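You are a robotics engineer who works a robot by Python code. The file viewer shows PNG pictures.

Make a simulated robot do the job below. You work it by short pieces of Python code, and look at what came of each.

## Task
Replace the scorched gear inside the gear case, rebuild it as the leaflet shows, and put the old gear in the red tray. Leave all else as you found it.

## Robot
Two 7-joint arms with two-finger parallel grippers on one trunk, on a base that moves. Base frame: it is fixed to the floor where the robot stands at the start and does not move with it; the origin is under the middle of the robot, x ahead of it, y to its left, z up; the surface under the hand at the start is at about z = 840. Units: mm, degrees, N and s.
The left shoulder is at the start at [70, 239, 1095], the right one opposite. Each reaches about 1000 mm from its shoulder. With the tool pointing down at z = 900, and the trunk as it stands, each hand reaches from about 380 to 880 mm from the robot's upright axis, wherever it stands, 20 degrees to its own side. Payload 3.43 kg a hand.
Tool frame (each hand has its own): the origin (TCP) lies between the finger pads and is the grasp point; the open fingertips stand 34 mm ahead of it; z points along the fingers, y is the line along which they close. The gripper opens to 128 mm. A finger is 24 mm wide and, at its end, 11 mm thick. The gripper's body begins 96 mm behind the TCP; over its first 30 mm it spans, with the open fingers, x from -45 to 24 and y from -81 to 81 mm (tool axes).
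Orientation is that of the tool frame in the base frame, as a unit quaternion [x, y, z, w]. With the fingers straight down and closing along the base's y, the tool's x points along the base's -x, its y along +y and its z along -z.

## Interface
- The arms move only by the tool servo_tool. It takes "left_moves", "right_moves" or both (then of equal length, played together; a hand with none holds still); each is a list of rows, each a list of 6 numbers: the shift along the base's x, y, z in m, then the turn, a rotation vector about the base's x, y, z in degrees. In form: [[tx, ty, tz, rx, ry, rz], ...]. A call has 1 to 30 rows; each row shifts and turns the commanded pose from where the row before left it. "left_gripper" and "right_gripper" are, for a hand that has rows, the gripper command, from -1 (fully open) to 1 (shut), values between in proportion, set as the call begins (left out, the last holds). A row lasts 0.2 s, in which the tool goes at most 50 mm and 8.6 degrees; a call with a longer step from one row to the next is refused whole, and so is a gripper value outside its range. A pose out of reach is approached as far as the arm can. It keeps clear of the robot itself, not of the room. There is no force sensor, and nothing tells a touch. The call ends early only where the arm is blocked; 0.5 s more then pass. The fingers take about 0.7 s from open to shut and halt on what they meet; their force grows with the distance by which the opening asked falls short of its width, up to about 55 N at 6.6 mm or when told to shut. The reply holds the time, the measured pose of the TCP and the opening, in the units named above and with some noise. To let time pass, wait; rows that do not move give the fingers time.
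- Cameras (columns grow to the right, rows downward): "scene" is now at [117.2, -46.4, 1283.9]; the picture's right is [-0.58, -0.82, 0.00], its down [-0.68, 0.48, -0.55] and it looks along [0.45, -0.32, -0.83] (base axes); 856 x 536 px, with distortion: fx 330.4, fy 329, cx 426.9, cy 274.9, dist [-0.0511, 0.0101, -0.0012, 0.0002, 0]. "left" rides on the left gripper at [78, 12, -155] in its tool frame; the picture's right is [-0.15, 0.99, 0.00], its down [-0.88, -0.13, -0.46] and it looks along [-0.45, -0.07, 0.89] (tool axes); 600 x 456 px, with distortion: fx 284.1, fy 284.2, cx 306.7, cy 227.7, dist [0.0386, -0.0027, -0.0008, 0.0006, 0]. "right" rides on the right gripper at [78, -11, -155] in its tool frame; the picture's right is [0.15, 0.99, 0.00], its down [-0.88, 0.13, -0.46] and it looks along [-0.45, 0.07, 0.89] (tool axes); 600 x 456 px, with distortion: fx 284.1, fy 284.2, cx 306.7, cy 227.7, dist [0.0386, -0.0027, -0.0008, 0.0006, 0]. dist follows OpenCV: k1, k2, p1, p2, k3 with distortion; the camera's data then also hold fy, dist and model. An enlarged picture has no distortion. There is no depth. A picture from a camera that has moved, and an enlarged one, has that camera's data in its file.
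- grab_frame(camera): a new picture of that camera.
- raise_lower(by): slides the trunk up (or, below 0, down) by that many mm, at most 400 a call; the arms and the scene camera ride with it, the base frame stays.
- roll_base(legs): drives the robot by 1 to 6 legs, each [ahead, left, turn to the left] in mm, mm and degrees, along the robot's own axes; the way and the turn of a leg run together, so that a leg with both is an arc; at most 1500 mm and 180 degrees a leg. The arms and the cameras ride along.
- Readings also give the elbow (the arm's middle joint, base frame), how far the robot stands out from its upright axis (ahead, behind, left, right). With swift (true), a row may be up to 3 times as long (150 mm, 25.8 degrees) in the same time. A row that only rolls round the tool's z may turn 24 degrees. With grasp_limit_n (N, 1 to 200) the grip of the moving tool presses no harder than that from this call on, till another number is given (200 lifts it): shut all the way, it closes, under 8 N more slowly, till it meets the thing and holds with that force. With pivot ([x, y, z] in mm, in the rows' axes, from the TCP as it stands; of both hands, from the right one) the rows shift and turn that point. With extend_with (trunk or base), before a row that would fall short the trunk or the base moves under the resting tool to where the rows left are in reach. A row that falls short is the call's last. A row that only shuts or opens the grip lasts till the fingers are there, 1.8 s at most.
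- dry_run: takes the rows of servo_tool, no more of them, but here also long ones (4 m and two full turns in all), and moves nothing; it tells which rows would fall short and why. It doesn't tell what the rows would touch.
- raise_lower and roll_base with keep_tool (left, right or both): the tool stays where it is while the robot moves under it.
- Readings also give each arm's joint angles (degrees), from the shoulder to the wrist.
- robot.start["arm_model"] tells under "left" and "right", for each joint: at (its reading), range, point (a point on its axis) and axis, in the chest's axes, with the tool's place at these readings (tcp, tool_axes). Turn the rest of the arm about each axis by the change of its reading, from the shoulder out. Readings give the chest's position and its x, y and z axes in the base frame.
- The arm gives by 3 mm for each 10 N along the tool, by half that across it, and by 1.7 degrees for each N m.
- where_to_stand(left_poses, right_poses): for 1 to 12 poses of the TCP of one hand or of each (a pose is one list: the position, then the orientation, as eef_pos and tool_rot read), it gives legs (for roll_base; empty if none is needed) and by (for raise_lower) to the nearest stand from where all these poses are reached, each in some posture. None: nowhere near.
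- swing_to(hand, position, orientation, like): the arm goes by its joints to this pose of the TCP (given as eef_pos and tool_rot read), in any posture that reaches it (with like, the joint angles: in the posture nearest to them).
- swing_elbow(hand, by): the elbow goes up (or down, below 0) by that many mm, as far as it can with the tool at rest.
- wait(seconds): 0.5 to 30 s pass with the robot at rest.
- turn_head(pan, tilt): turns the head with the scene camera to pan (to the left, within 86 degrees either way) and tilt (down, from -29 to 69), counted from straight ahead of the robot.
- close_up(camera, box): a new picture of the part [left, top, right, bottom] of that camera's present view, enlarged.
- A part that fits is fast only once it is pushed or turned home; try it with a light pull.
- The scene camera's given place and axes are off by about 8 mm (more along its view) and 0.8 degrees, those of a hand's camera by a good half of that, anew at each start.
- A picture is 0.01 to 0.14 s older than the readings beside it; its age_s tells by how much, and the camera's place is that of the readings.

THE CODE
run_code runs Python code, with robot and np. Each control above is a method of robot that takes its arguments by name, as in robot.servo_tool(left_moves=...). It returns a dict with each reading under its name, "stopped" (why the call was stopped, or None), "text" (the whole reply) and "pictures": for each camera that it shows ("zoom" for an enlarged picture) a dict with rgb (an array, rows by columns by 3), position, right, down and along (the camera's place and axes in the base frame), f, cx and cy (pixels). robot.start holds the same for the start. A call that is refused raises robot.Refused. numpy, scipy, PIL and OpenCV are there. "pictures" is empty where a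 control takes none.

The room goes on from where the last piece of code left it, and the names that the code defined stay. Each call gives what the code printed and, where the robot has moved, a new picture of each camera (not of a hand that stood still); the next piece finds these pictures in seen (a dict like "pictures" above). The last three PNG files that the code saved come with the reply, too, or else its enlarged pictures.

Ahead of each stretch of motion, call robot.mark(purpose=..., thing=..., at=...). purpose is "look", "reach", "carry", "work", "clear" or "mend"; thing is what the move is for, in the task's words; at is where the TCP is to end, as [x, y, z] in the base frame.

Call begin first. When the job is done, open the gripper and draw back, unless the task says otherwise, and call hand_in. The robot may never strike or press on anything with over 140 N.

Request:
begin()

```text
The code runs in /workdir/runs/start0.
time: 0.0
left_eef_pos: [647.3, 23.0, 1123.8]
left_tool_rot: [0.001, 1.0, 0.001, 0.0]
left_opening: 128.2
left_joint angles: [106.4, 10.5, -73.8, 69.7, -80.7, 113.1, -116.5]
left_elbow: [476.4, 283.3, 1225.5]
right_eef_pos: [393.3, -458.0, 1059.5]
right_tool_rot: [-0.001, 1.0, 0.001, -0.001]
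right_opening: 128.2
right_joint angles: [1.3, 113.7, 16.2, 122.1, -60.9, 91.1, -144.5]
right_elbow: [98.0, -626.9, 1276.4]
trunk travel left (down, up): [-575.0, 365.0]
robot x, y, heading: [-4.5, 1.5, 0.2]
stands out: [702.0, 299.0, 367.0, 717.0]
chest position: [3.8, -2.5, 1094.5]
chest axes: [[1.0, 0.0, -0.0035], [0.0, 1.0, 0.0017], [0.0035, -0.0017, 1.0]]
head pan, tilt: [-35.2, 56.2]
at 0 s; pictures: scene, right, left
```

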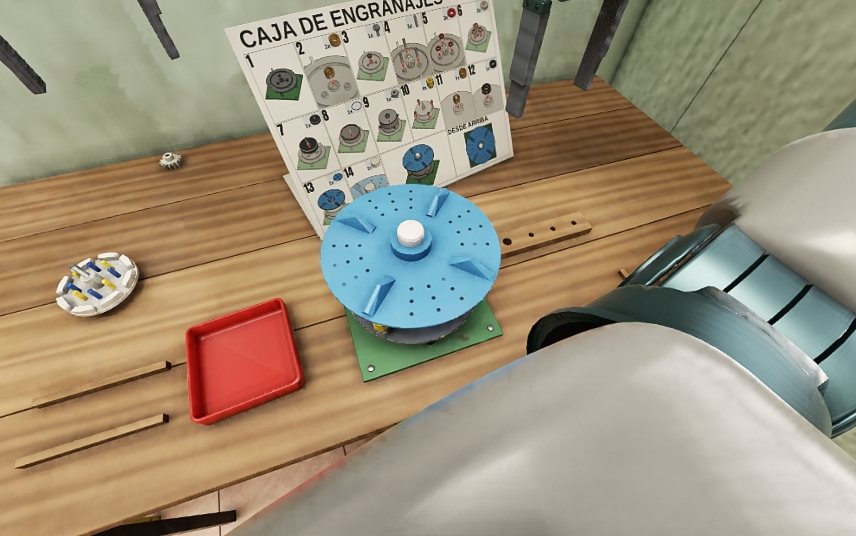

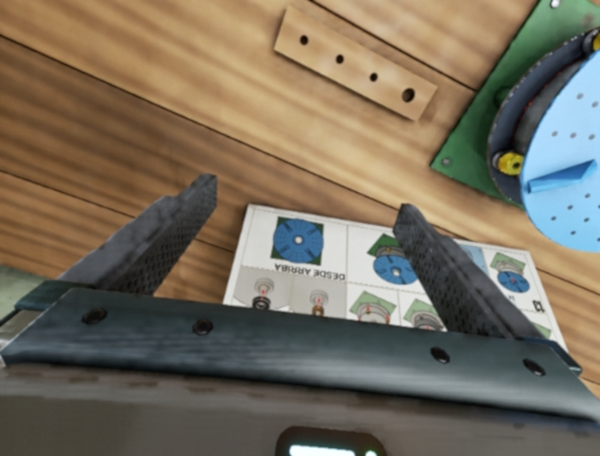

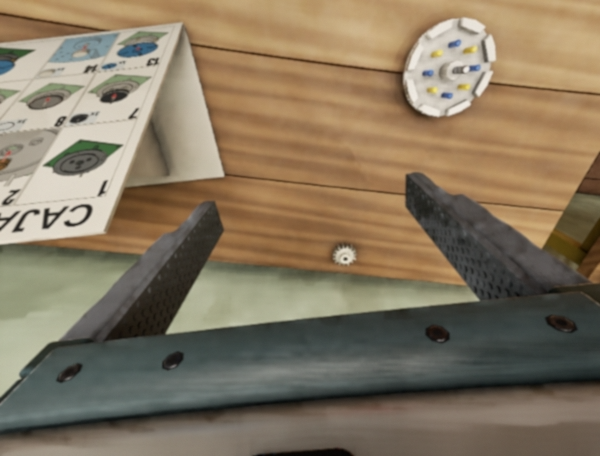

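```python
import numpy as np, cv2
from PIL import Image
print(robot.start.keys())
p=robot.start['pictures']['scene']
print({k:(v if k!='rgb' else v.shape) for k,v in p.items()})
r=robot.close_up(camera='scene',box=[225,0,375,120])
print(r['text'])
Image.fromarray(r['pictures']['zoom']['rgb']).save('a.png')
r=robot.close_up(camera='scene',box=[365,0,515,120])
Image.fromarray(r['pictures']['zoom']['rgb']).save('b.png')
r=robot.close_up(camera='scene',box=[265,95,425,225])
Image.fromarray(r['pictures']['zoom']['rgb']).save('c.png')
```

```text
dict_keys(['stopped', 'text', 'time', 'left_eef_pos', 'left_tool_rot', 'left_opening', 'left_joint angles', 'left_elbow', 'right_eef_pos', 'right_tool_rot', 'right_opening', 'right_joint angles', 'right_elbow', 'trunk travel left (down, up)', 'robot x, y, heading', 'stands out', 'chest position', 'chest axes', 'head pan, tilt', 'pictures', 'arm_model'])
{'position': array([ 117.2,  -46.4, 1283.9]), 'right': array([-5.763e-01, -8.172e-01,  6.000e-04]), 'down': array([-0.6809,  0.4798, -0.5534]), 'along': array([ 0.452 , -0.3193, -0.8329]), 'f': 330.4, 'cx': 426.9, 'cy': 274.9, 'fy': 329.0, 'dist': array([-0.0511,  0.0101, -0.0012,  0.0002,  0.    ]), 'model': 'radial', 'age_s': 0.048, 'rgb': (536, 856, 3)}
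4.09 times; it has an f, cx and cy of its own
at 0 s; pictures: a.png, b.png, c.png
```

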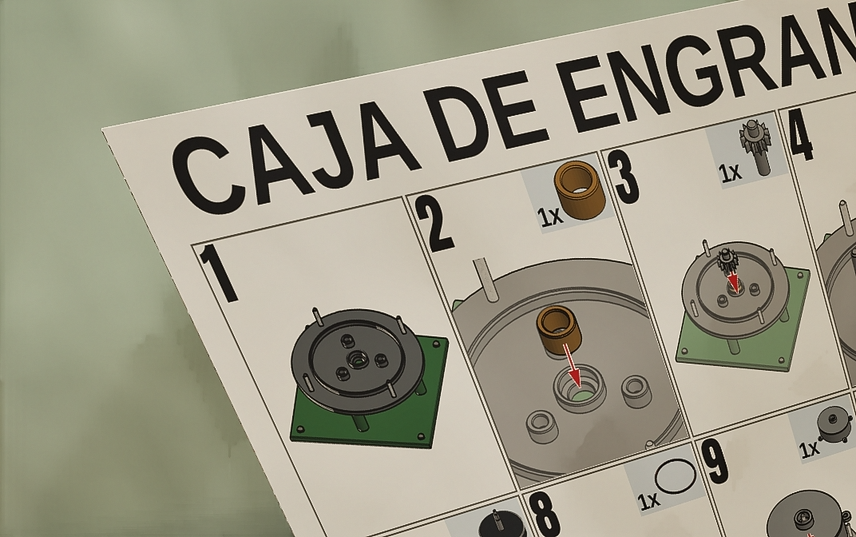

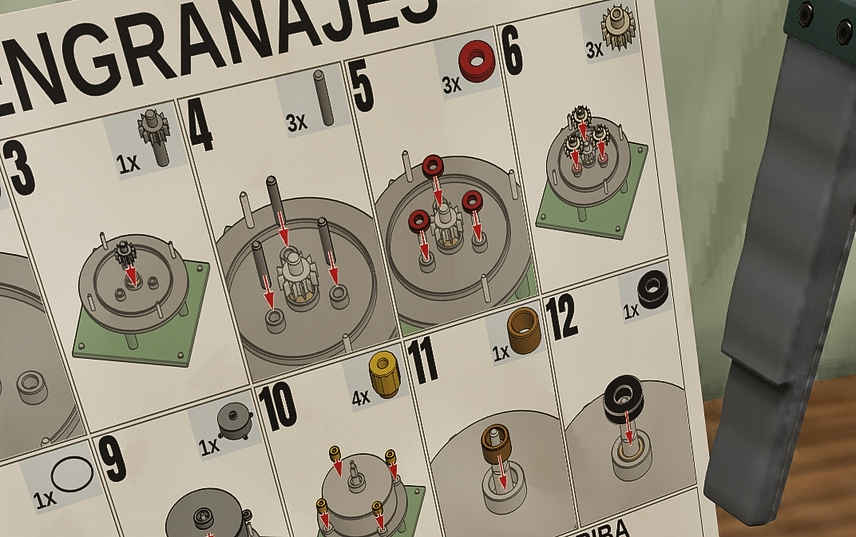

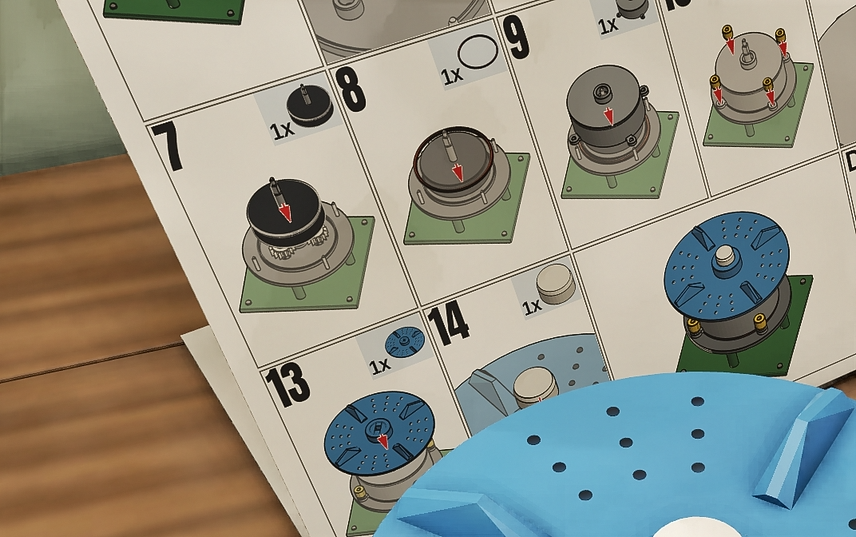

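```python
def zoom(cam,box,name):
    r=robot.close_up(camera=cam,box=list(box))
    z=r['pictures']['zoom']
    Image.fromarray(z['rgb']).save(name)
    return z
zoom('scene',[280,105,370,180],'a.png')
zoom('scene',[365,70,455,150],'b.png')
zoom('scene',[430,55,520,130],'c.png')
```

```text
at 0 s; pictures: a.png, b.png, c.png
```

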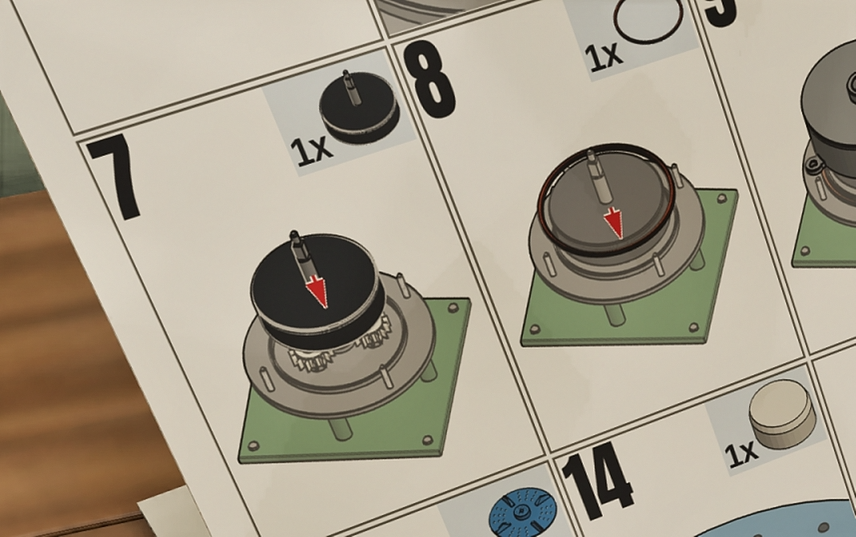

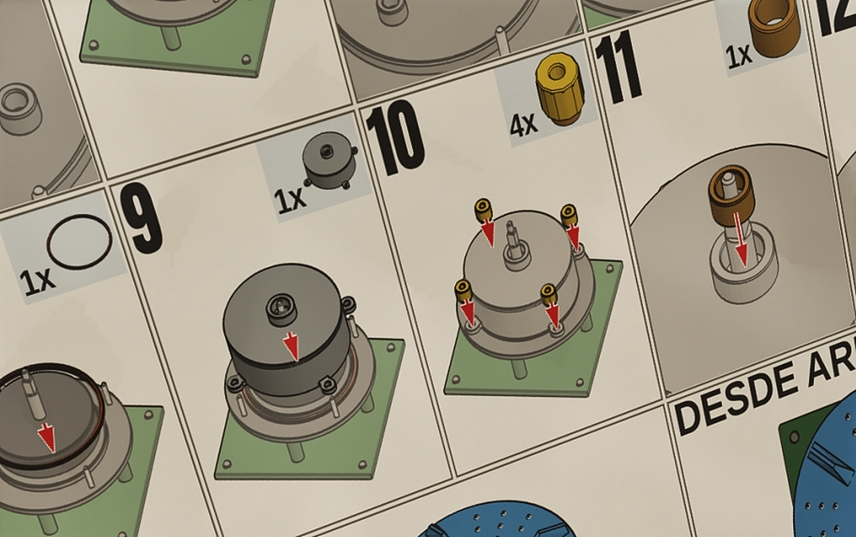

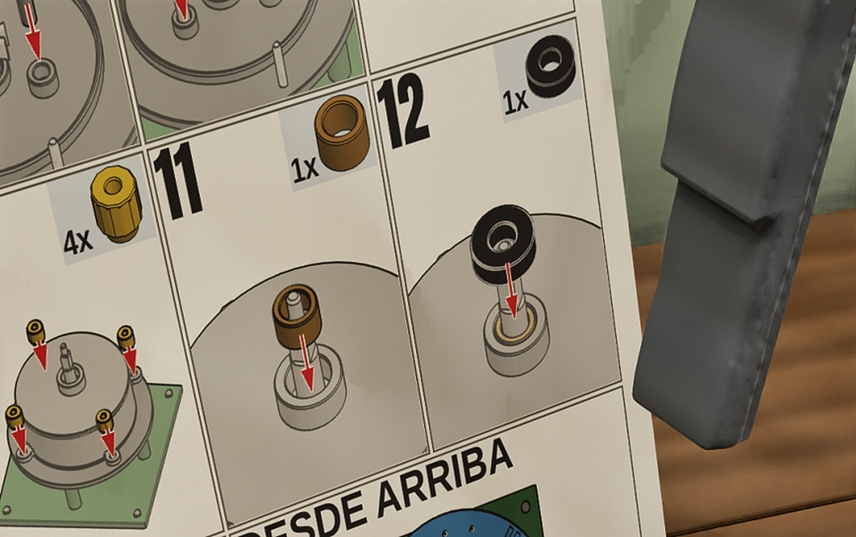

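```python
zoom('scene',[295,150,400,230],'a.png')
zoom('scene',[390,115,515,190],'b.png')
zoom('scene',[310,175,520,390],'c.png')
```

```text
at 0 s; pictures: a.png, b.png, c.png
```

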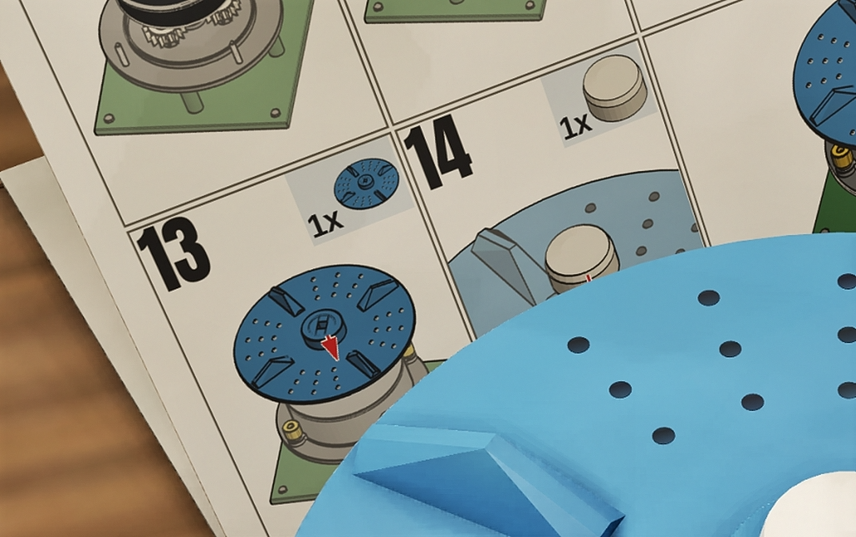

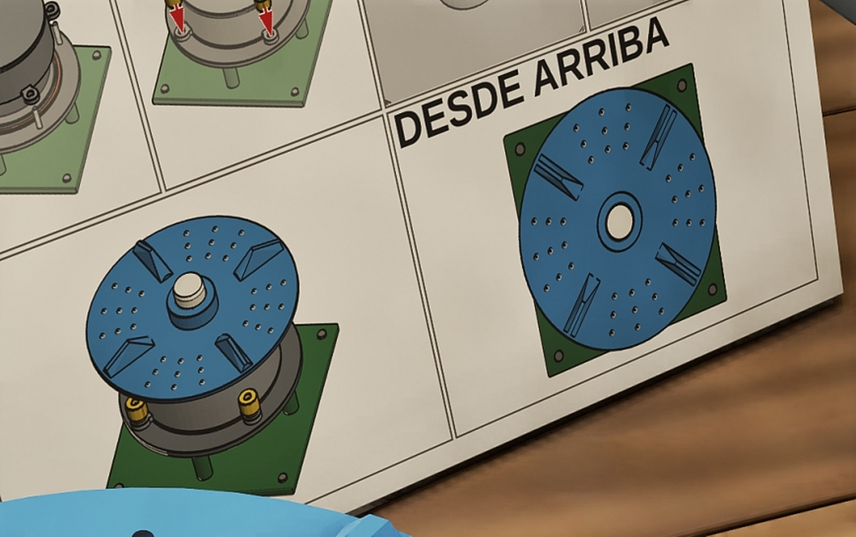

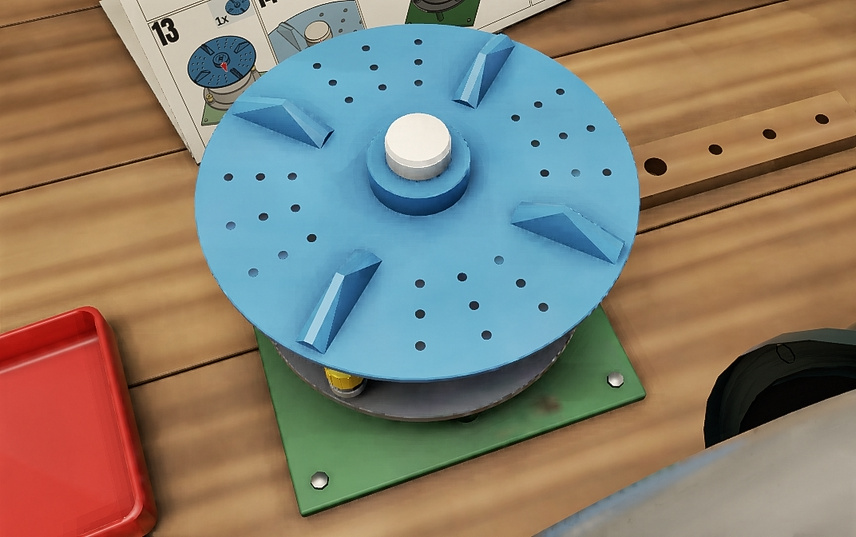

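```python
zoom('scene',[45,240,150,325],'a.png')
zoom('scene',[140,135,200,185],'b.png')
zoom('scene',[480,190,700,330],'c.png')
```

```text
at 0 s; pictures: a.png, b.png, c.png
```

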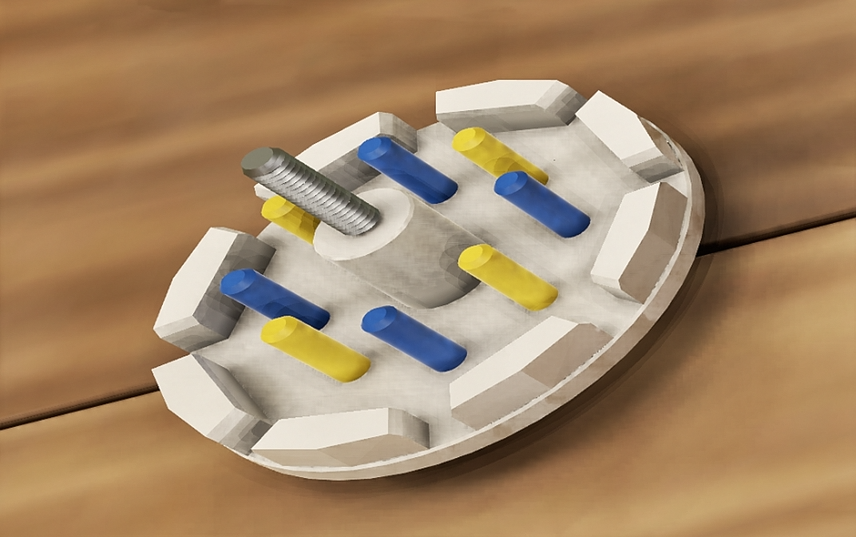

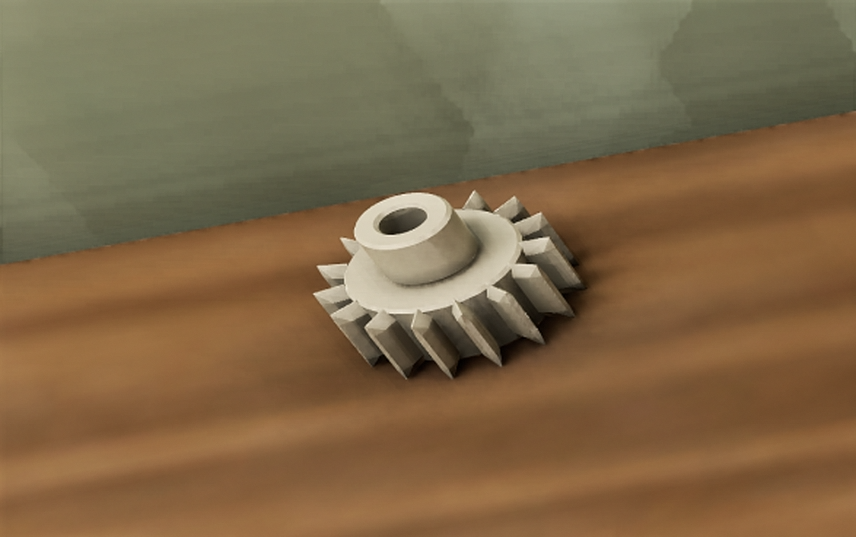

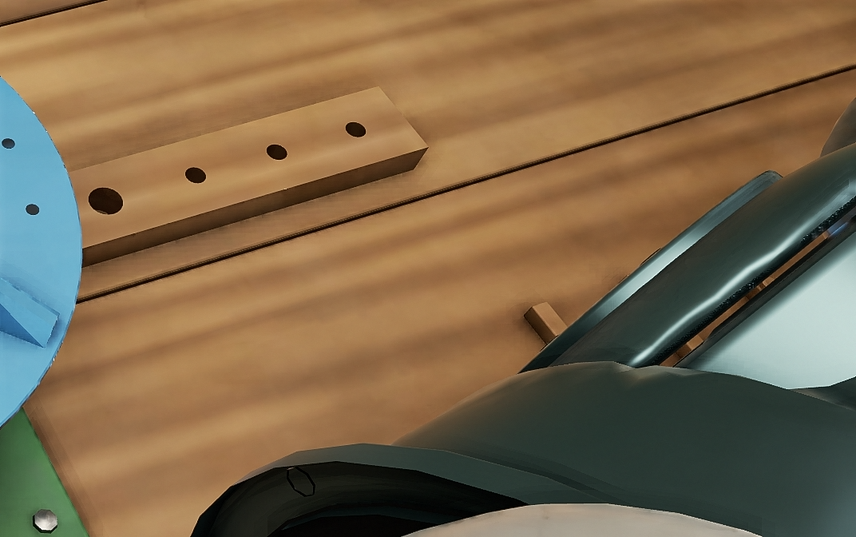

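```python
zoom('left',[305,225,385,285],'a.png')
zoom('right',[430,20,600,220],'b.png')
zoom('left',[390,5,510,125],'c.png')
print(robot.start['arm_model'])
for c in ['left','right']:
    print({k:(v if k!='rgb' else v.shape) for k,v in robot.start['pictures'][c].items()})
```

```text
{'left': {'at': [106.38, 10.46, -73.77, 69.72, -80.72, 113.09, -116.54], 'range': [[-66.0, 170.0], [-23.0, 147.0], [-147.0, 147.0], [2.0, 144.0], [-164.0, 164.0], [-115.0, 115.0], [-172.0, 172.0]], 'point': [[66.2, 165.2, 0.3], [66.2, 241.3, 0.2], [187.3, 264.7, 36.2], [472.8, 288.6, 130.7], [544.7, 216.3, 178.3], [638.2, 28.1, 269.1], [638.6, 28.0, 214.1]], 'axis': [[0.0, -1.0, 0.0017], [-0.2853, 0.0017, 0.9584], [-0.9425, -0.1821, -0.2803], [0.3226, -0.2765, -0.9052], [-0.4086, 0.822, -0.3967], [0.8946, 0.4468, 0.0042], [-0.006, 0.0025, 1.0]], 'slides': [False, False, False, False, False, False, False], 'tcp': [639.6, 27.5, 33.2], 'tool_axes': [[-1.0, 0.0, -0.006], [0.0, 1.0, -0.0025], [0.006, -0.0025, -1.0]]}, 'right': {'at': [1.26, 113.71, 16.16, 122.09, -60.92, 91.07, -144.52], 'range': [[-66.0, 170.0], [-23.0, 147.0], [-147.0, 147.0], [2.0, 144.0], [-164.0, 164.0], [-115.0, 115.0], [-172.0, 172.0]], 'point': [[66.2, -161.4, 0.9], [66.2, -237.5, 1.0], [64.9, -355.1, 52.9], [92.9, -625.8, 183.0], [196.8, -586.6, 201.3], [383.0, -453.5, 206.4], [383.3, -453.6, 151.4]], 'axis': [[0.0, -1.0, 0.0017], [-0.9997, 0.0, -0.0255], [-0.0103, -0.9149, 0.4035], [-0.3006, 0.3877, 0.8714], [0.8135, 0.5812, 0.0221], [-0.5812, 0.8137, -0.0048], [0.0056, -0.0019, -1.0]], 'slides': [False, False, False, False, False, False, False], 'tcp': [384.3, -454.0, -29.6], 'tool_axes': [[-1.0, -0.0011, -0.0056], [-0.0011, 1.0, -0.0019], [0.0056, -0.0019, -1.0]]}}
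{'position': array([ 571.2,   35.2, 1279.6]), 'right': array([1.461e-01, 9.892e-01, 5.000e-04]), 'down': array([ 0.8807, -0.1304,  0.4555]), 'along': array([ 0.4507, -0.0661, -0.8902]), 'f': 284.1, 'cx': 306.7, 'cy': 227.7, 'fy': 284.2, 'dist': array([ 0.0386, -0.0027, -0.0008,  0.0006,  0.    ]), 'model': 'radial', 'age_s': 0.033, 'rgb': (456, 600, 3)}
{'position': array([ 314.2, -468.6, 1216. ]), 'right': array([-0.1485,  0.989 ,  0.0027]), 'down': array([0.8812, 0.131 , 0.4544]), 'along': array([ 0.449 ,  0.0698, -0.8908]), 'f': 284.1, 'cx': 306.7, 'cy': 227.7, 'fy': 284.2, 'dist': array([ 0.0386, -0.0027, -0.0008,  0.0006,  0.    ]), 'model': 'radial', 'age_s': 0.05, 'rgb': (456, 600, 3)}
at 0 s; pictures: a.png, b.png, c.png
```

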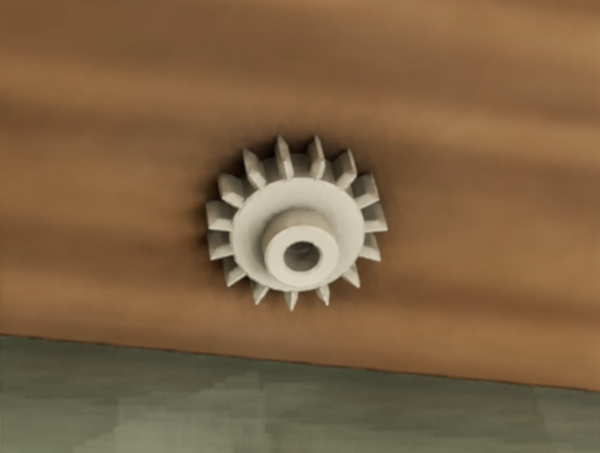

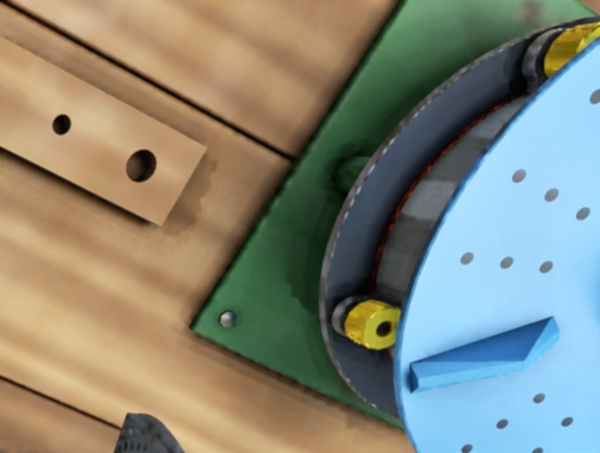

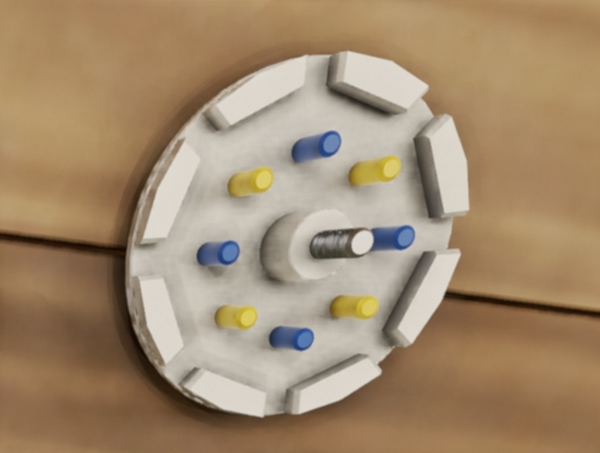

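```python
from scipy.spatial.transform import Rotation as Rot
np.set_printoptions(precision=2,suppress=True,linewidth=160)
def Kof(p):
    return np.array([[p['f'],0,p['cx']],[0,p.get('fy',p['f']),p['cy']],[0,0,1.]])
def Dof(p):
    d=p.get('dist',None)
    return np.zeros(5) if d is None else np.array(d,float)
def Rof(p):
    M=np.array([p['right'],p['down'],p['along']],float).T
    u,s,vt=np.linalg.svd(M); return u@vt
def ray(p,uv):
    n=cv2.undistortPointsIter(np.array([[uv]],float),Kof(p),Dof(p),None,None,(cv2.TERM_CRITERIA_COUNT|cv2.TERM_CRITERIA_EPS,50,1e-9))[0,0]
    d=Rof(p)@np.array([n[0],n[1],1]); return np.array(p['position'],float),d/np.linalg.norm(d)
def atz(p,uv,z):
    o,d=ray(p,uv); return o+d*(z-o[2])/d[2]
def proj(p,X):
    X=np.atleast_2d(np.array(X,float)); c=(X-np.array(p['position']))@Rof(p)
    uv,_=cv2.projectPoints(c,np.zeros(3),np.zeros(3),Kof(p),Dof(p)); return uv[:,0,:]
def tri(obs):
    A=np.zeros((3,3));b=np.zeros(3);rs=[]
    for p,uv in obs:
        o,d=ray(p,uv);M=np.eye(3)-np.outer(d,d);A+=M;b+=M@o;rs.append((o,M))
    X=np.linalg.solve(A,b); return X,[np.linalg.norm(M@(X-o)) for o,M in rs]
S0=robot.start['pictures']['scene'];L0=robot.start['pictures']['left'];R0=robot.start['pictures']['right']
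for n,uv in dict(plateA=(363,381),plateB=(503,333),boltA=(371,368),boltB=(490,327),gear=(172,163),dish=(100,287),tray1=(196,424),tray2=(303,385),tray3=(280,300),rail1a=(168,368),rail1b=(35,406),rail2a=(166,420),rail2b=(17,467),hole0=(507,241),hole3=(573,222),stick=(622,273),leafL=(323,238),leafR=(513,156),edge1=(0,535),edge2=(345,445),far1=(0,186),far2=(597,77),far3=(730,187)).items():
    print(n,atz(S0,uv,840))
print(tri([(S0,(168,156)),(L0,(345,257))]))
print('bolt',tri([(S0,(490,327)),(R0,(554,3))]))
print('hole0',tri([(S0,(507,241)),(R0,(408,95))]))
print('hole3',tri([(S0,(573,222)),(R0,(304,40))]))
print(atz(R0,(446,161),845),atz(R0,(431,166),843))
```

```text
plateA [267.45 -48.11 840.  ]
plateB [ 211.49 -248.19  840.  ]
boltA [276.78 -65.88 840.  ]
boltB [ 229.67 -239.06  840.  ]
gear [915.83  67.63 840.  ]
dish [647.09 236.63 840.  ]
tray1 [340.05 155.54 840.  ]
tray2 [308.44  20.69 840.  ]
tray3 [450.79  -3.3  840.  ]
rail1a [437.82 169.44 840.  ]
rail1b [486.33 334.27 840.  ]
rail2a [367.07 187.35 840.  ]
rail2b [414.14 354.59 840.  ]
hole0 [ 335.91 -371.25  840.  ]
hole3 [ 299.39 -501.89  840.  ]
stick [ 175.83 -481.28  840.  ]
leafL [ 526.63 -112.59  840.  ]
leafR [ 503.05 -545.08  840.  ]
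edge1 [345.58 369.14 840.  ]
edge2 [211.47   8.72 840.  ]
far1 [1063.01  393.13  840.  ]
far2 [ 630.63 -994.75  840.  ]
far3 [ 176.14 -852.12  840.  ]
(array([818.68,  55.45, 908.65]), [np.float64(3.422499648205839), np.float64(3.4224996482058367)])
bolt (array([ 220.28, -234.4 ,  856.39]), [np.float64(5.781180656709974), np.float64(5.781180656709972)])
hole0 (array([ 316.61, -352.76,  867.87]), [np.float64(5.797783072554111), np.float64(5.79778307255399)])
hole3 (array([ 283.  , -473.65,  870.11]), [np.float64(4.770452486875908), np.float64(4.770452486875803)])
[ 378.69 -275.23  845.  ] [ 388.03 -291.01  843.  ]
at 0 s; pictures: none, as the robot has not moved
```

```python
robot.mark(purpose="look",thing="bench and spare gear",at=[393,-458,1060])
r=robot.turn_head(pan=12,tilt=48)
print(r['text'])
S1=r['pictures']['scene'] if 'scene' in r['pictures'] else robot.grab_frame(camera='scene')['pictures']['scene']
```

```text
time: 1.6
left_eef_pos: [647.0, 23.0, 1124.0]
left_tool_rot: [0.001, 1.0, 0.001, 0.0]
left_opening: 128.2
left_joint angles: [106.4, 10.4, -73.8, 69.7, -80.7, 113.2, -116.5]
left_elbow: [476.4, 283.3, 1225.5]
right_eef_pos: [392.9, -457.9, 1059.3]
right_tool_rot: [-0.001, 1.0, 0.002, -0.001]
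right_opening: 128.2
right_joint angles: [1.3, 113.6, 16.1, 122.1, -60.9, 91.1, -144.5]
right_elbow: [98.0, -626.9, 1276.4]
trunk travel left (down, up): [-575.0, 365.0]
robot x, y, heading: [-4.5, 1.5, 0.2]
stands out: [701.0, 299.0, 366.0, 717.0]
chest position: [3.8, -2.5, 1094.5]
chest axes: [[1.0, 0.0, -0.0035], [0.0, 1.0, 0.0017], [0.0035, -0.0017, 1.0]]
head pan, tilt: [12.0, 48.0]
at 2 s; pictures: scene
```

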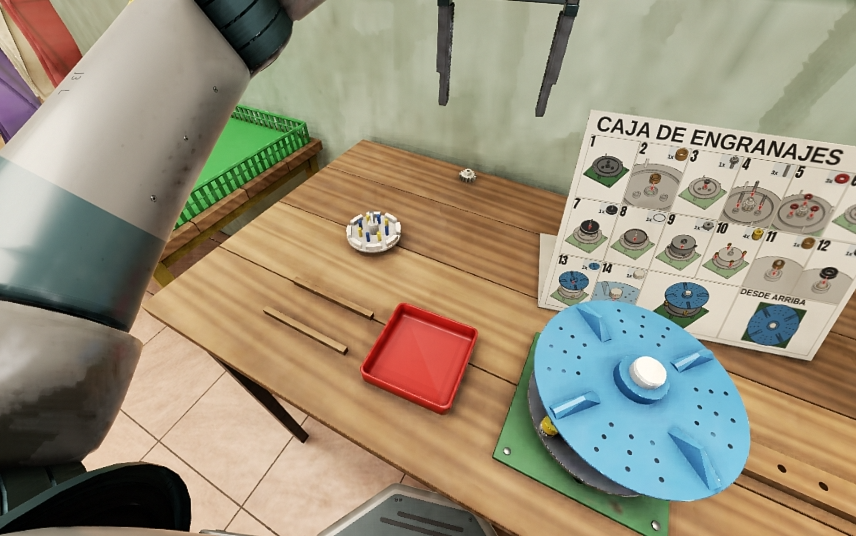

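```python
print({k:(v if k!='rgb' else v.shape) for k,v in S1.items()})
Z1a=zoom('scene',[485,290,765,536],'a.png')
Z1b=zoom('scene',[560,255,680,330],'b.png')
Z1c=zoom('scene',[500,385,610,470],'c.png')
```

```text
{'position': array([ 138.5,   15.6, 1295.6]), 'right': array([ 0.21, -0.98, -0.  ]), 'down': array([-0.73, -0.15, -0.67]), 'along': array([ 0.65,  0.14, -0.74]), 'f': 330.4, 'cx': 426.9, 'cy': 274.9, 'fy': 329.0, 'dist': array([-0.05,  0.01, -0.  ,  0.  ,  0.  ]), 'model': 'radial', 'age_s': 0.038, 'rgb': (536, 856, 3)}
at 2 s; pictures: a.png, b.png, c.png
```

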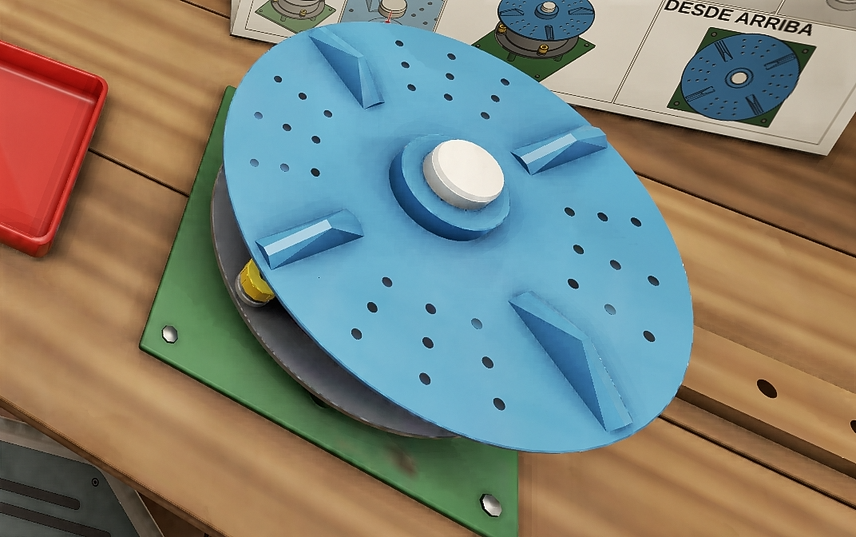

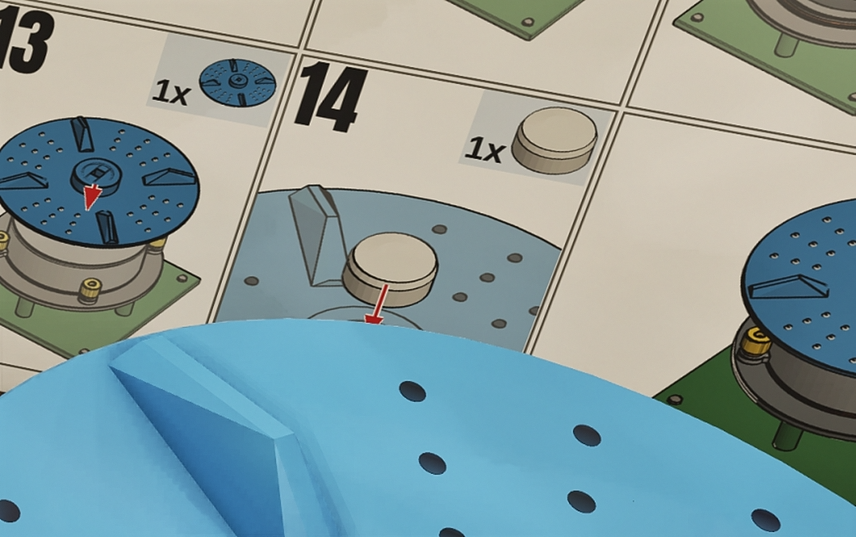

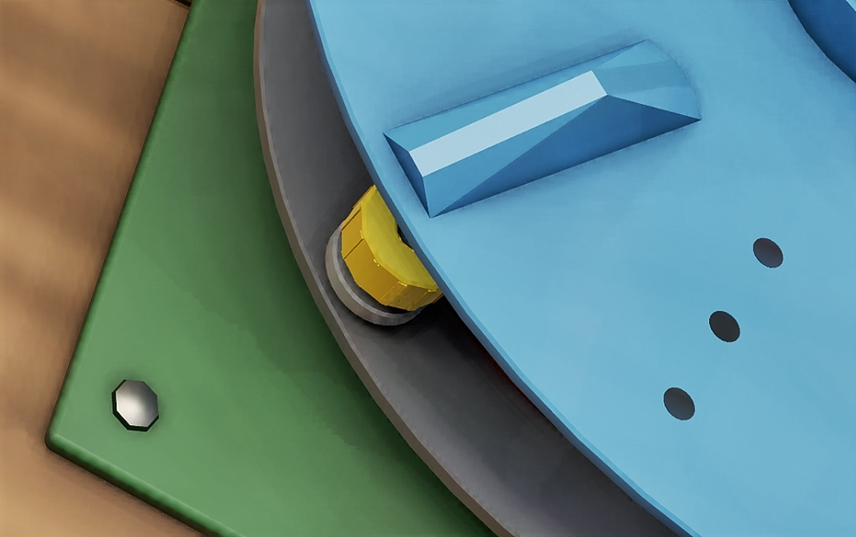

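```python
print({k:(v if k!='rgb' else v.shape) for k,v in Z1a.items()})
def crop(p,box,s,name,marks=None):
    im=Image.fromarray(p['rgb']).crop(box); im=im.resize((im.width*s,im.height*s),Image.BICUBIC)
    a=np.array(im)
    if marks is not None:
        for i,(u,v) in enumerate(marks):
            c=(int((u+.5-box[0])*s),int((v+.5-box[1])*s)); cv2.drawMarker(a,c,(255,0,0),cv2.MARKER_CROSS,8,1); cv2.putText(a,str(i),(c[0]+5,c[1]-5),0,0.45,(255,0,0),1)
    Image.fromarray(a).save(name)
def blobs(p,box,th=14,amin=3,amax=80,k=11):
    g=cv2.cvtColor(p['rgb'],cv2.COLOR_RGB2GRAY)
    bh=cv2.morphologyEx(g,cv2.MORPH_BLACKHAT,cv2.getStructuringElement(cv2.MORPH_ELLIPSE,(k,k))).astype(float)
    m=np.zeros_like(g);m[box[1]:box[3],box[0]:box[2]]=1
    n,lab,st,ce=cv2.connectedComponentsWithStats(((bh>th)&(m>0)).astype(np.uint8))
    out=[]
    for i in range(1,n):
        if amin<=st[i,4]<=amax and max(st[i,2],st[i,3])<2*min(st[i,2],st[i,3]):
            ys,xs=np.nonzero(lab==i);w=bh[ys,xs];out.append(((xs*w).sum()/w.sum(),(ys*w).sum()/w.sum()))
    return np.array(out)
b0=blobs(S0,(322,185,500,328),20);b1=blobs(S1,(535,300,750,500),20);b2=blobs(R0,(522,60,600,250),14)
crop(S0,(310,175,520,390),4,'a.png',b0);crop(S1,(485,290,765,536),4,'b.png',b1);crop(R0,(420,0,600,260),4,'c.png',b2)
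```

```text
{'position': array([ 138.5,   15.6, 1295.6]), 'right': array([ 0.21, -0.98, -0.  ]), 'down': array([-0.73, -0.15, -0.67]), 'along': array([ 0.65,  0.14, -0.74]), 'f': 668.4, 'cx': 4.4, 'cy': -30.9, 'age_s': 0.038, 'rgb': (537, 856, 3)}
at 2 s; pictures: a.png, b.png, c.png
```

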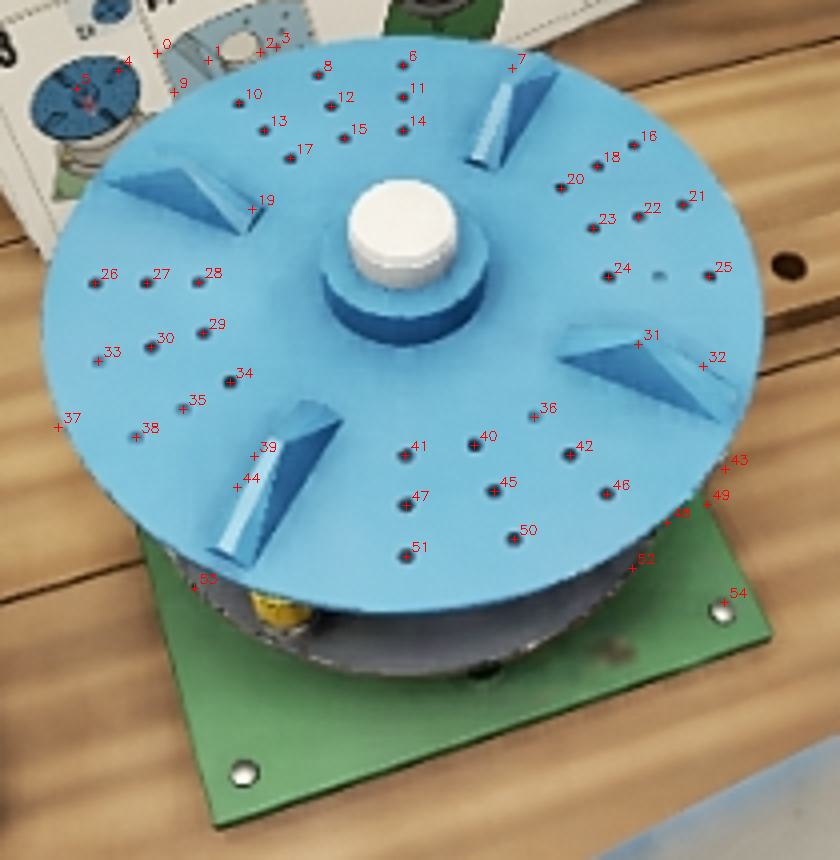

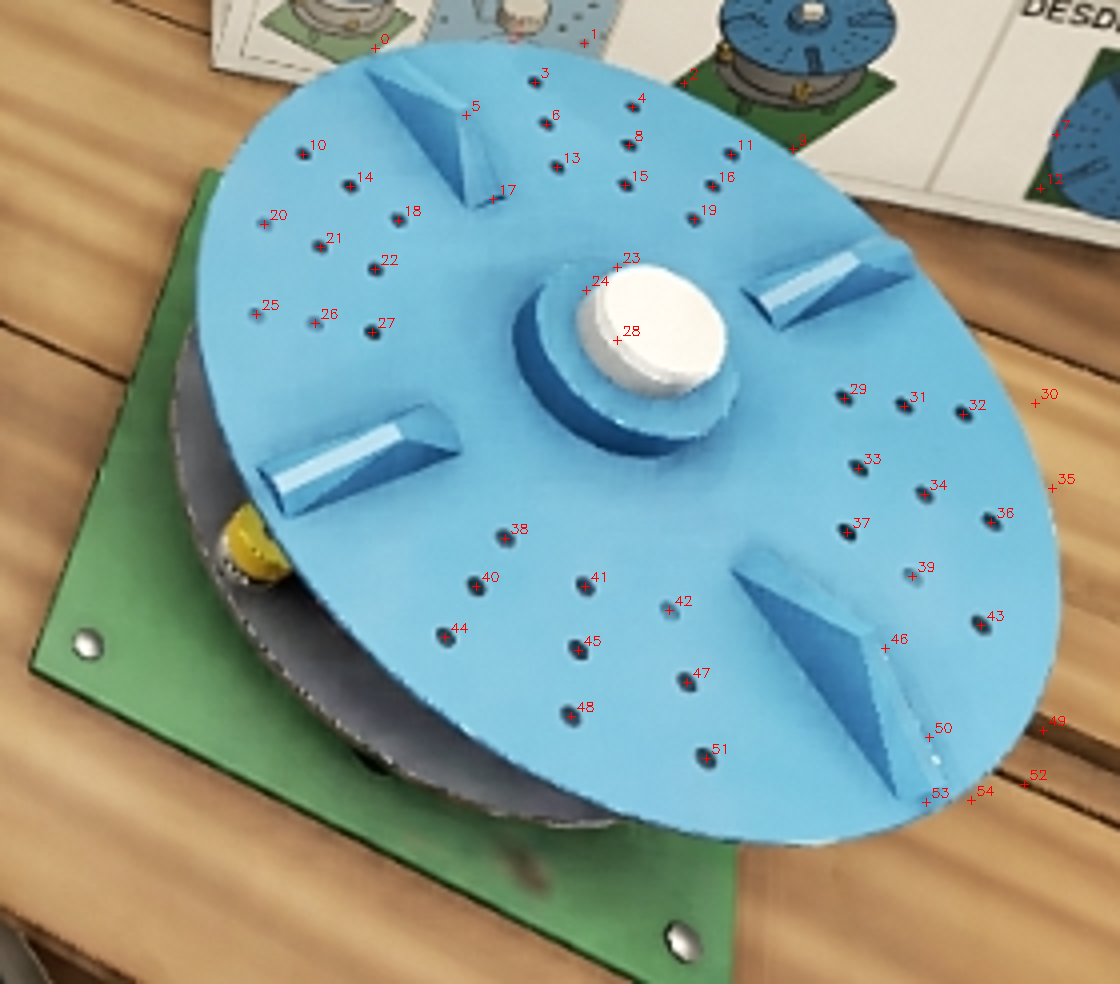

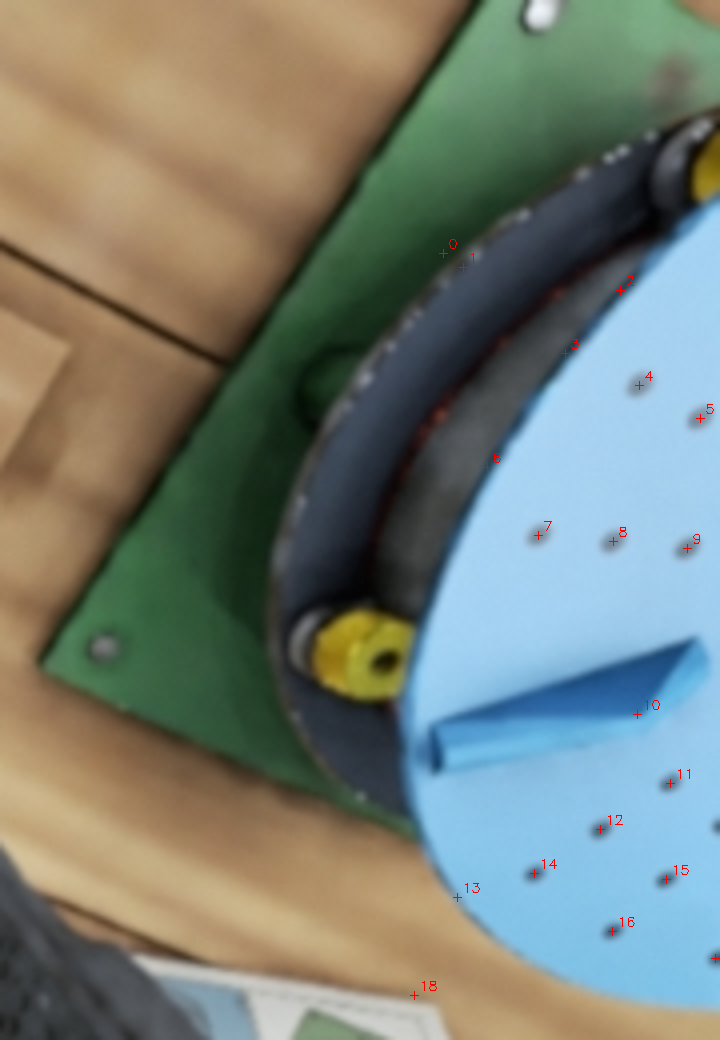

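```python
from scipy.optimize import least_squares
CAL={'scene':np.zeros(6),'left':np.zeros(6),'right':np.zeros(6)}
PRI={'scene':np.array([4,4,7,.46,.46,.46]),'left':np.array([2.5,2.5,4,.27,.27,.27]),'right':np.array([2.5,2.5,4,.27,.27,.27])}
def slim(p): return {k:v for k,v in p.items() if k!='rgb'}
def cor(p,cam,c=None):
    c=CAL[cam] if c is None else c
    R=Rof(p);q=dict(p);q['position']=np.array(p['position'])+R@c[:3]
    R2=R@Rot.from_rotvec(np.radians(c[3:])).as_matrix();q['right'],q['down'],q['along']=R2.T
    return q
def nrm(p,uv):
    return cv2.undistortPointsIter(np.array([[uv]],float),Kof(p),Dof(p),None,None,(cv2.TERM_CRITERIA_COUNT|cv2.TERM_CRITERIA_EPS,50,1e-9))[0,0]
OBS=[] # (cam,pic,id,uv,sigma px)
def add(cam,p,id,uv,s=0.4): OBS.append((cam,slim(p),id,np.array(uv,float),s))
pairs=[(10,3,None),(13,6,None),(17,13,None),(8,4,16),(12,8,15),(15,15,None),(6,11,14),(11,16,12),(14,19,11),(16,32,7),(18,31,8),(20,29,9),(21,36,4),(22,34,5),(23,33,None),(25,43,None),(24,37,None),(26,10,None),(27,14,None),(28,18,None),(33,20,None),(30,21,None),(29,22,None),(38,25,None),(35,26,None),(34,27,None),(51,44,None),(47,40,None),(41,38,None),(50,48,None),(45,45,None),(40,41,None),(46,51,None),(42,47,None),(36,42,None)]
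for i,(a,b,c) in enumerate(pairs):
    add('scene',S0,f'disc{i}',b0[a],.25);add('scene',S1,f'disc{i}',b1[b],.25)
    if c is not None: add('right',R0,f'disc{i}',b2[c],.25)
def un(box,s,xy): return (box[0]+(xy[0]+.5)/s-.5,box[1]+(xy[1]+.5)/s-.5)
B0=(310,175);B1=(485,290);B2=(420,0)
add('scene',S0,'boltA',un(B0,4,(244,773)));add('scene',S1,'boltA',un(B1,4,(87,644)))
add('scene',S0,'boltB',un(B0,4,(722,612)));add('scene',S1,'boltB',un(B1,4,(682,942)));add('right',R0,'boltB',un(B2,4,(541,12)))
add('scene',S0,'hole0',un(B0,4,(789,266)));
crop(S0,(140,135,200,185),10,'a.png');crop(S1,(440,150,500,200),10,'b.png');crop(L0,(315,230,375,280),10,'c.png')
print(blobs(S0,(495,210,600,260),30,k=15));print(blobs(S1,(760,440,856,510),30,k=15));print(blobs(R0,(290,20,430,110),30,amax=200,k=21))
```

```text
[[518.81 223.28]
 [573.22 222.38]
 [592.13 223.07]
 [552.39 228.21]
 [530.81 234.39]
 [506.74 241.19]]
[[762.5  443.5 ]
 [782.23 451.38]
 [830.   451.67]
 [795.24 457.24]
 [781.45 468.07]
 [822.99 485.81]]
[[303.61  39.73]
 [361.27  42.93]
 [339.32  58.8 ]
 [373.2   76.77]
 [408.28  94.64]
 [427.72 106.46]]
at 2 s; pictures: a.png, b.png, c.png
```

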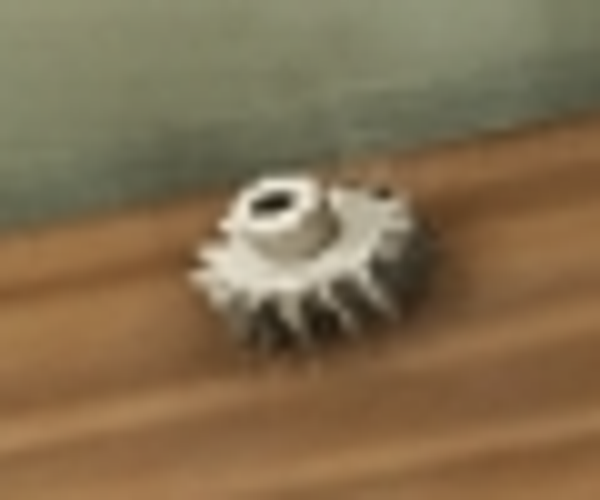

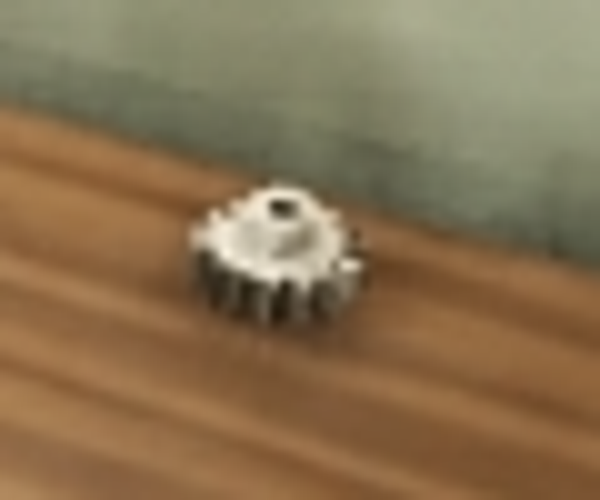

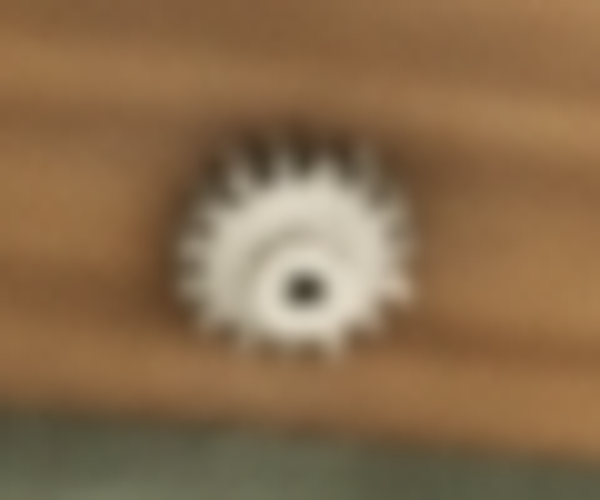

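```python
crop(S0,(50,240,150,325),8,'a.png');crop(S1,(335,200,415,265),10,'b.png');crop(L0,(395,10,505,125),7,'c.png')
```

```text
at 2 s; pictures: a.png, b.png, c.png
```

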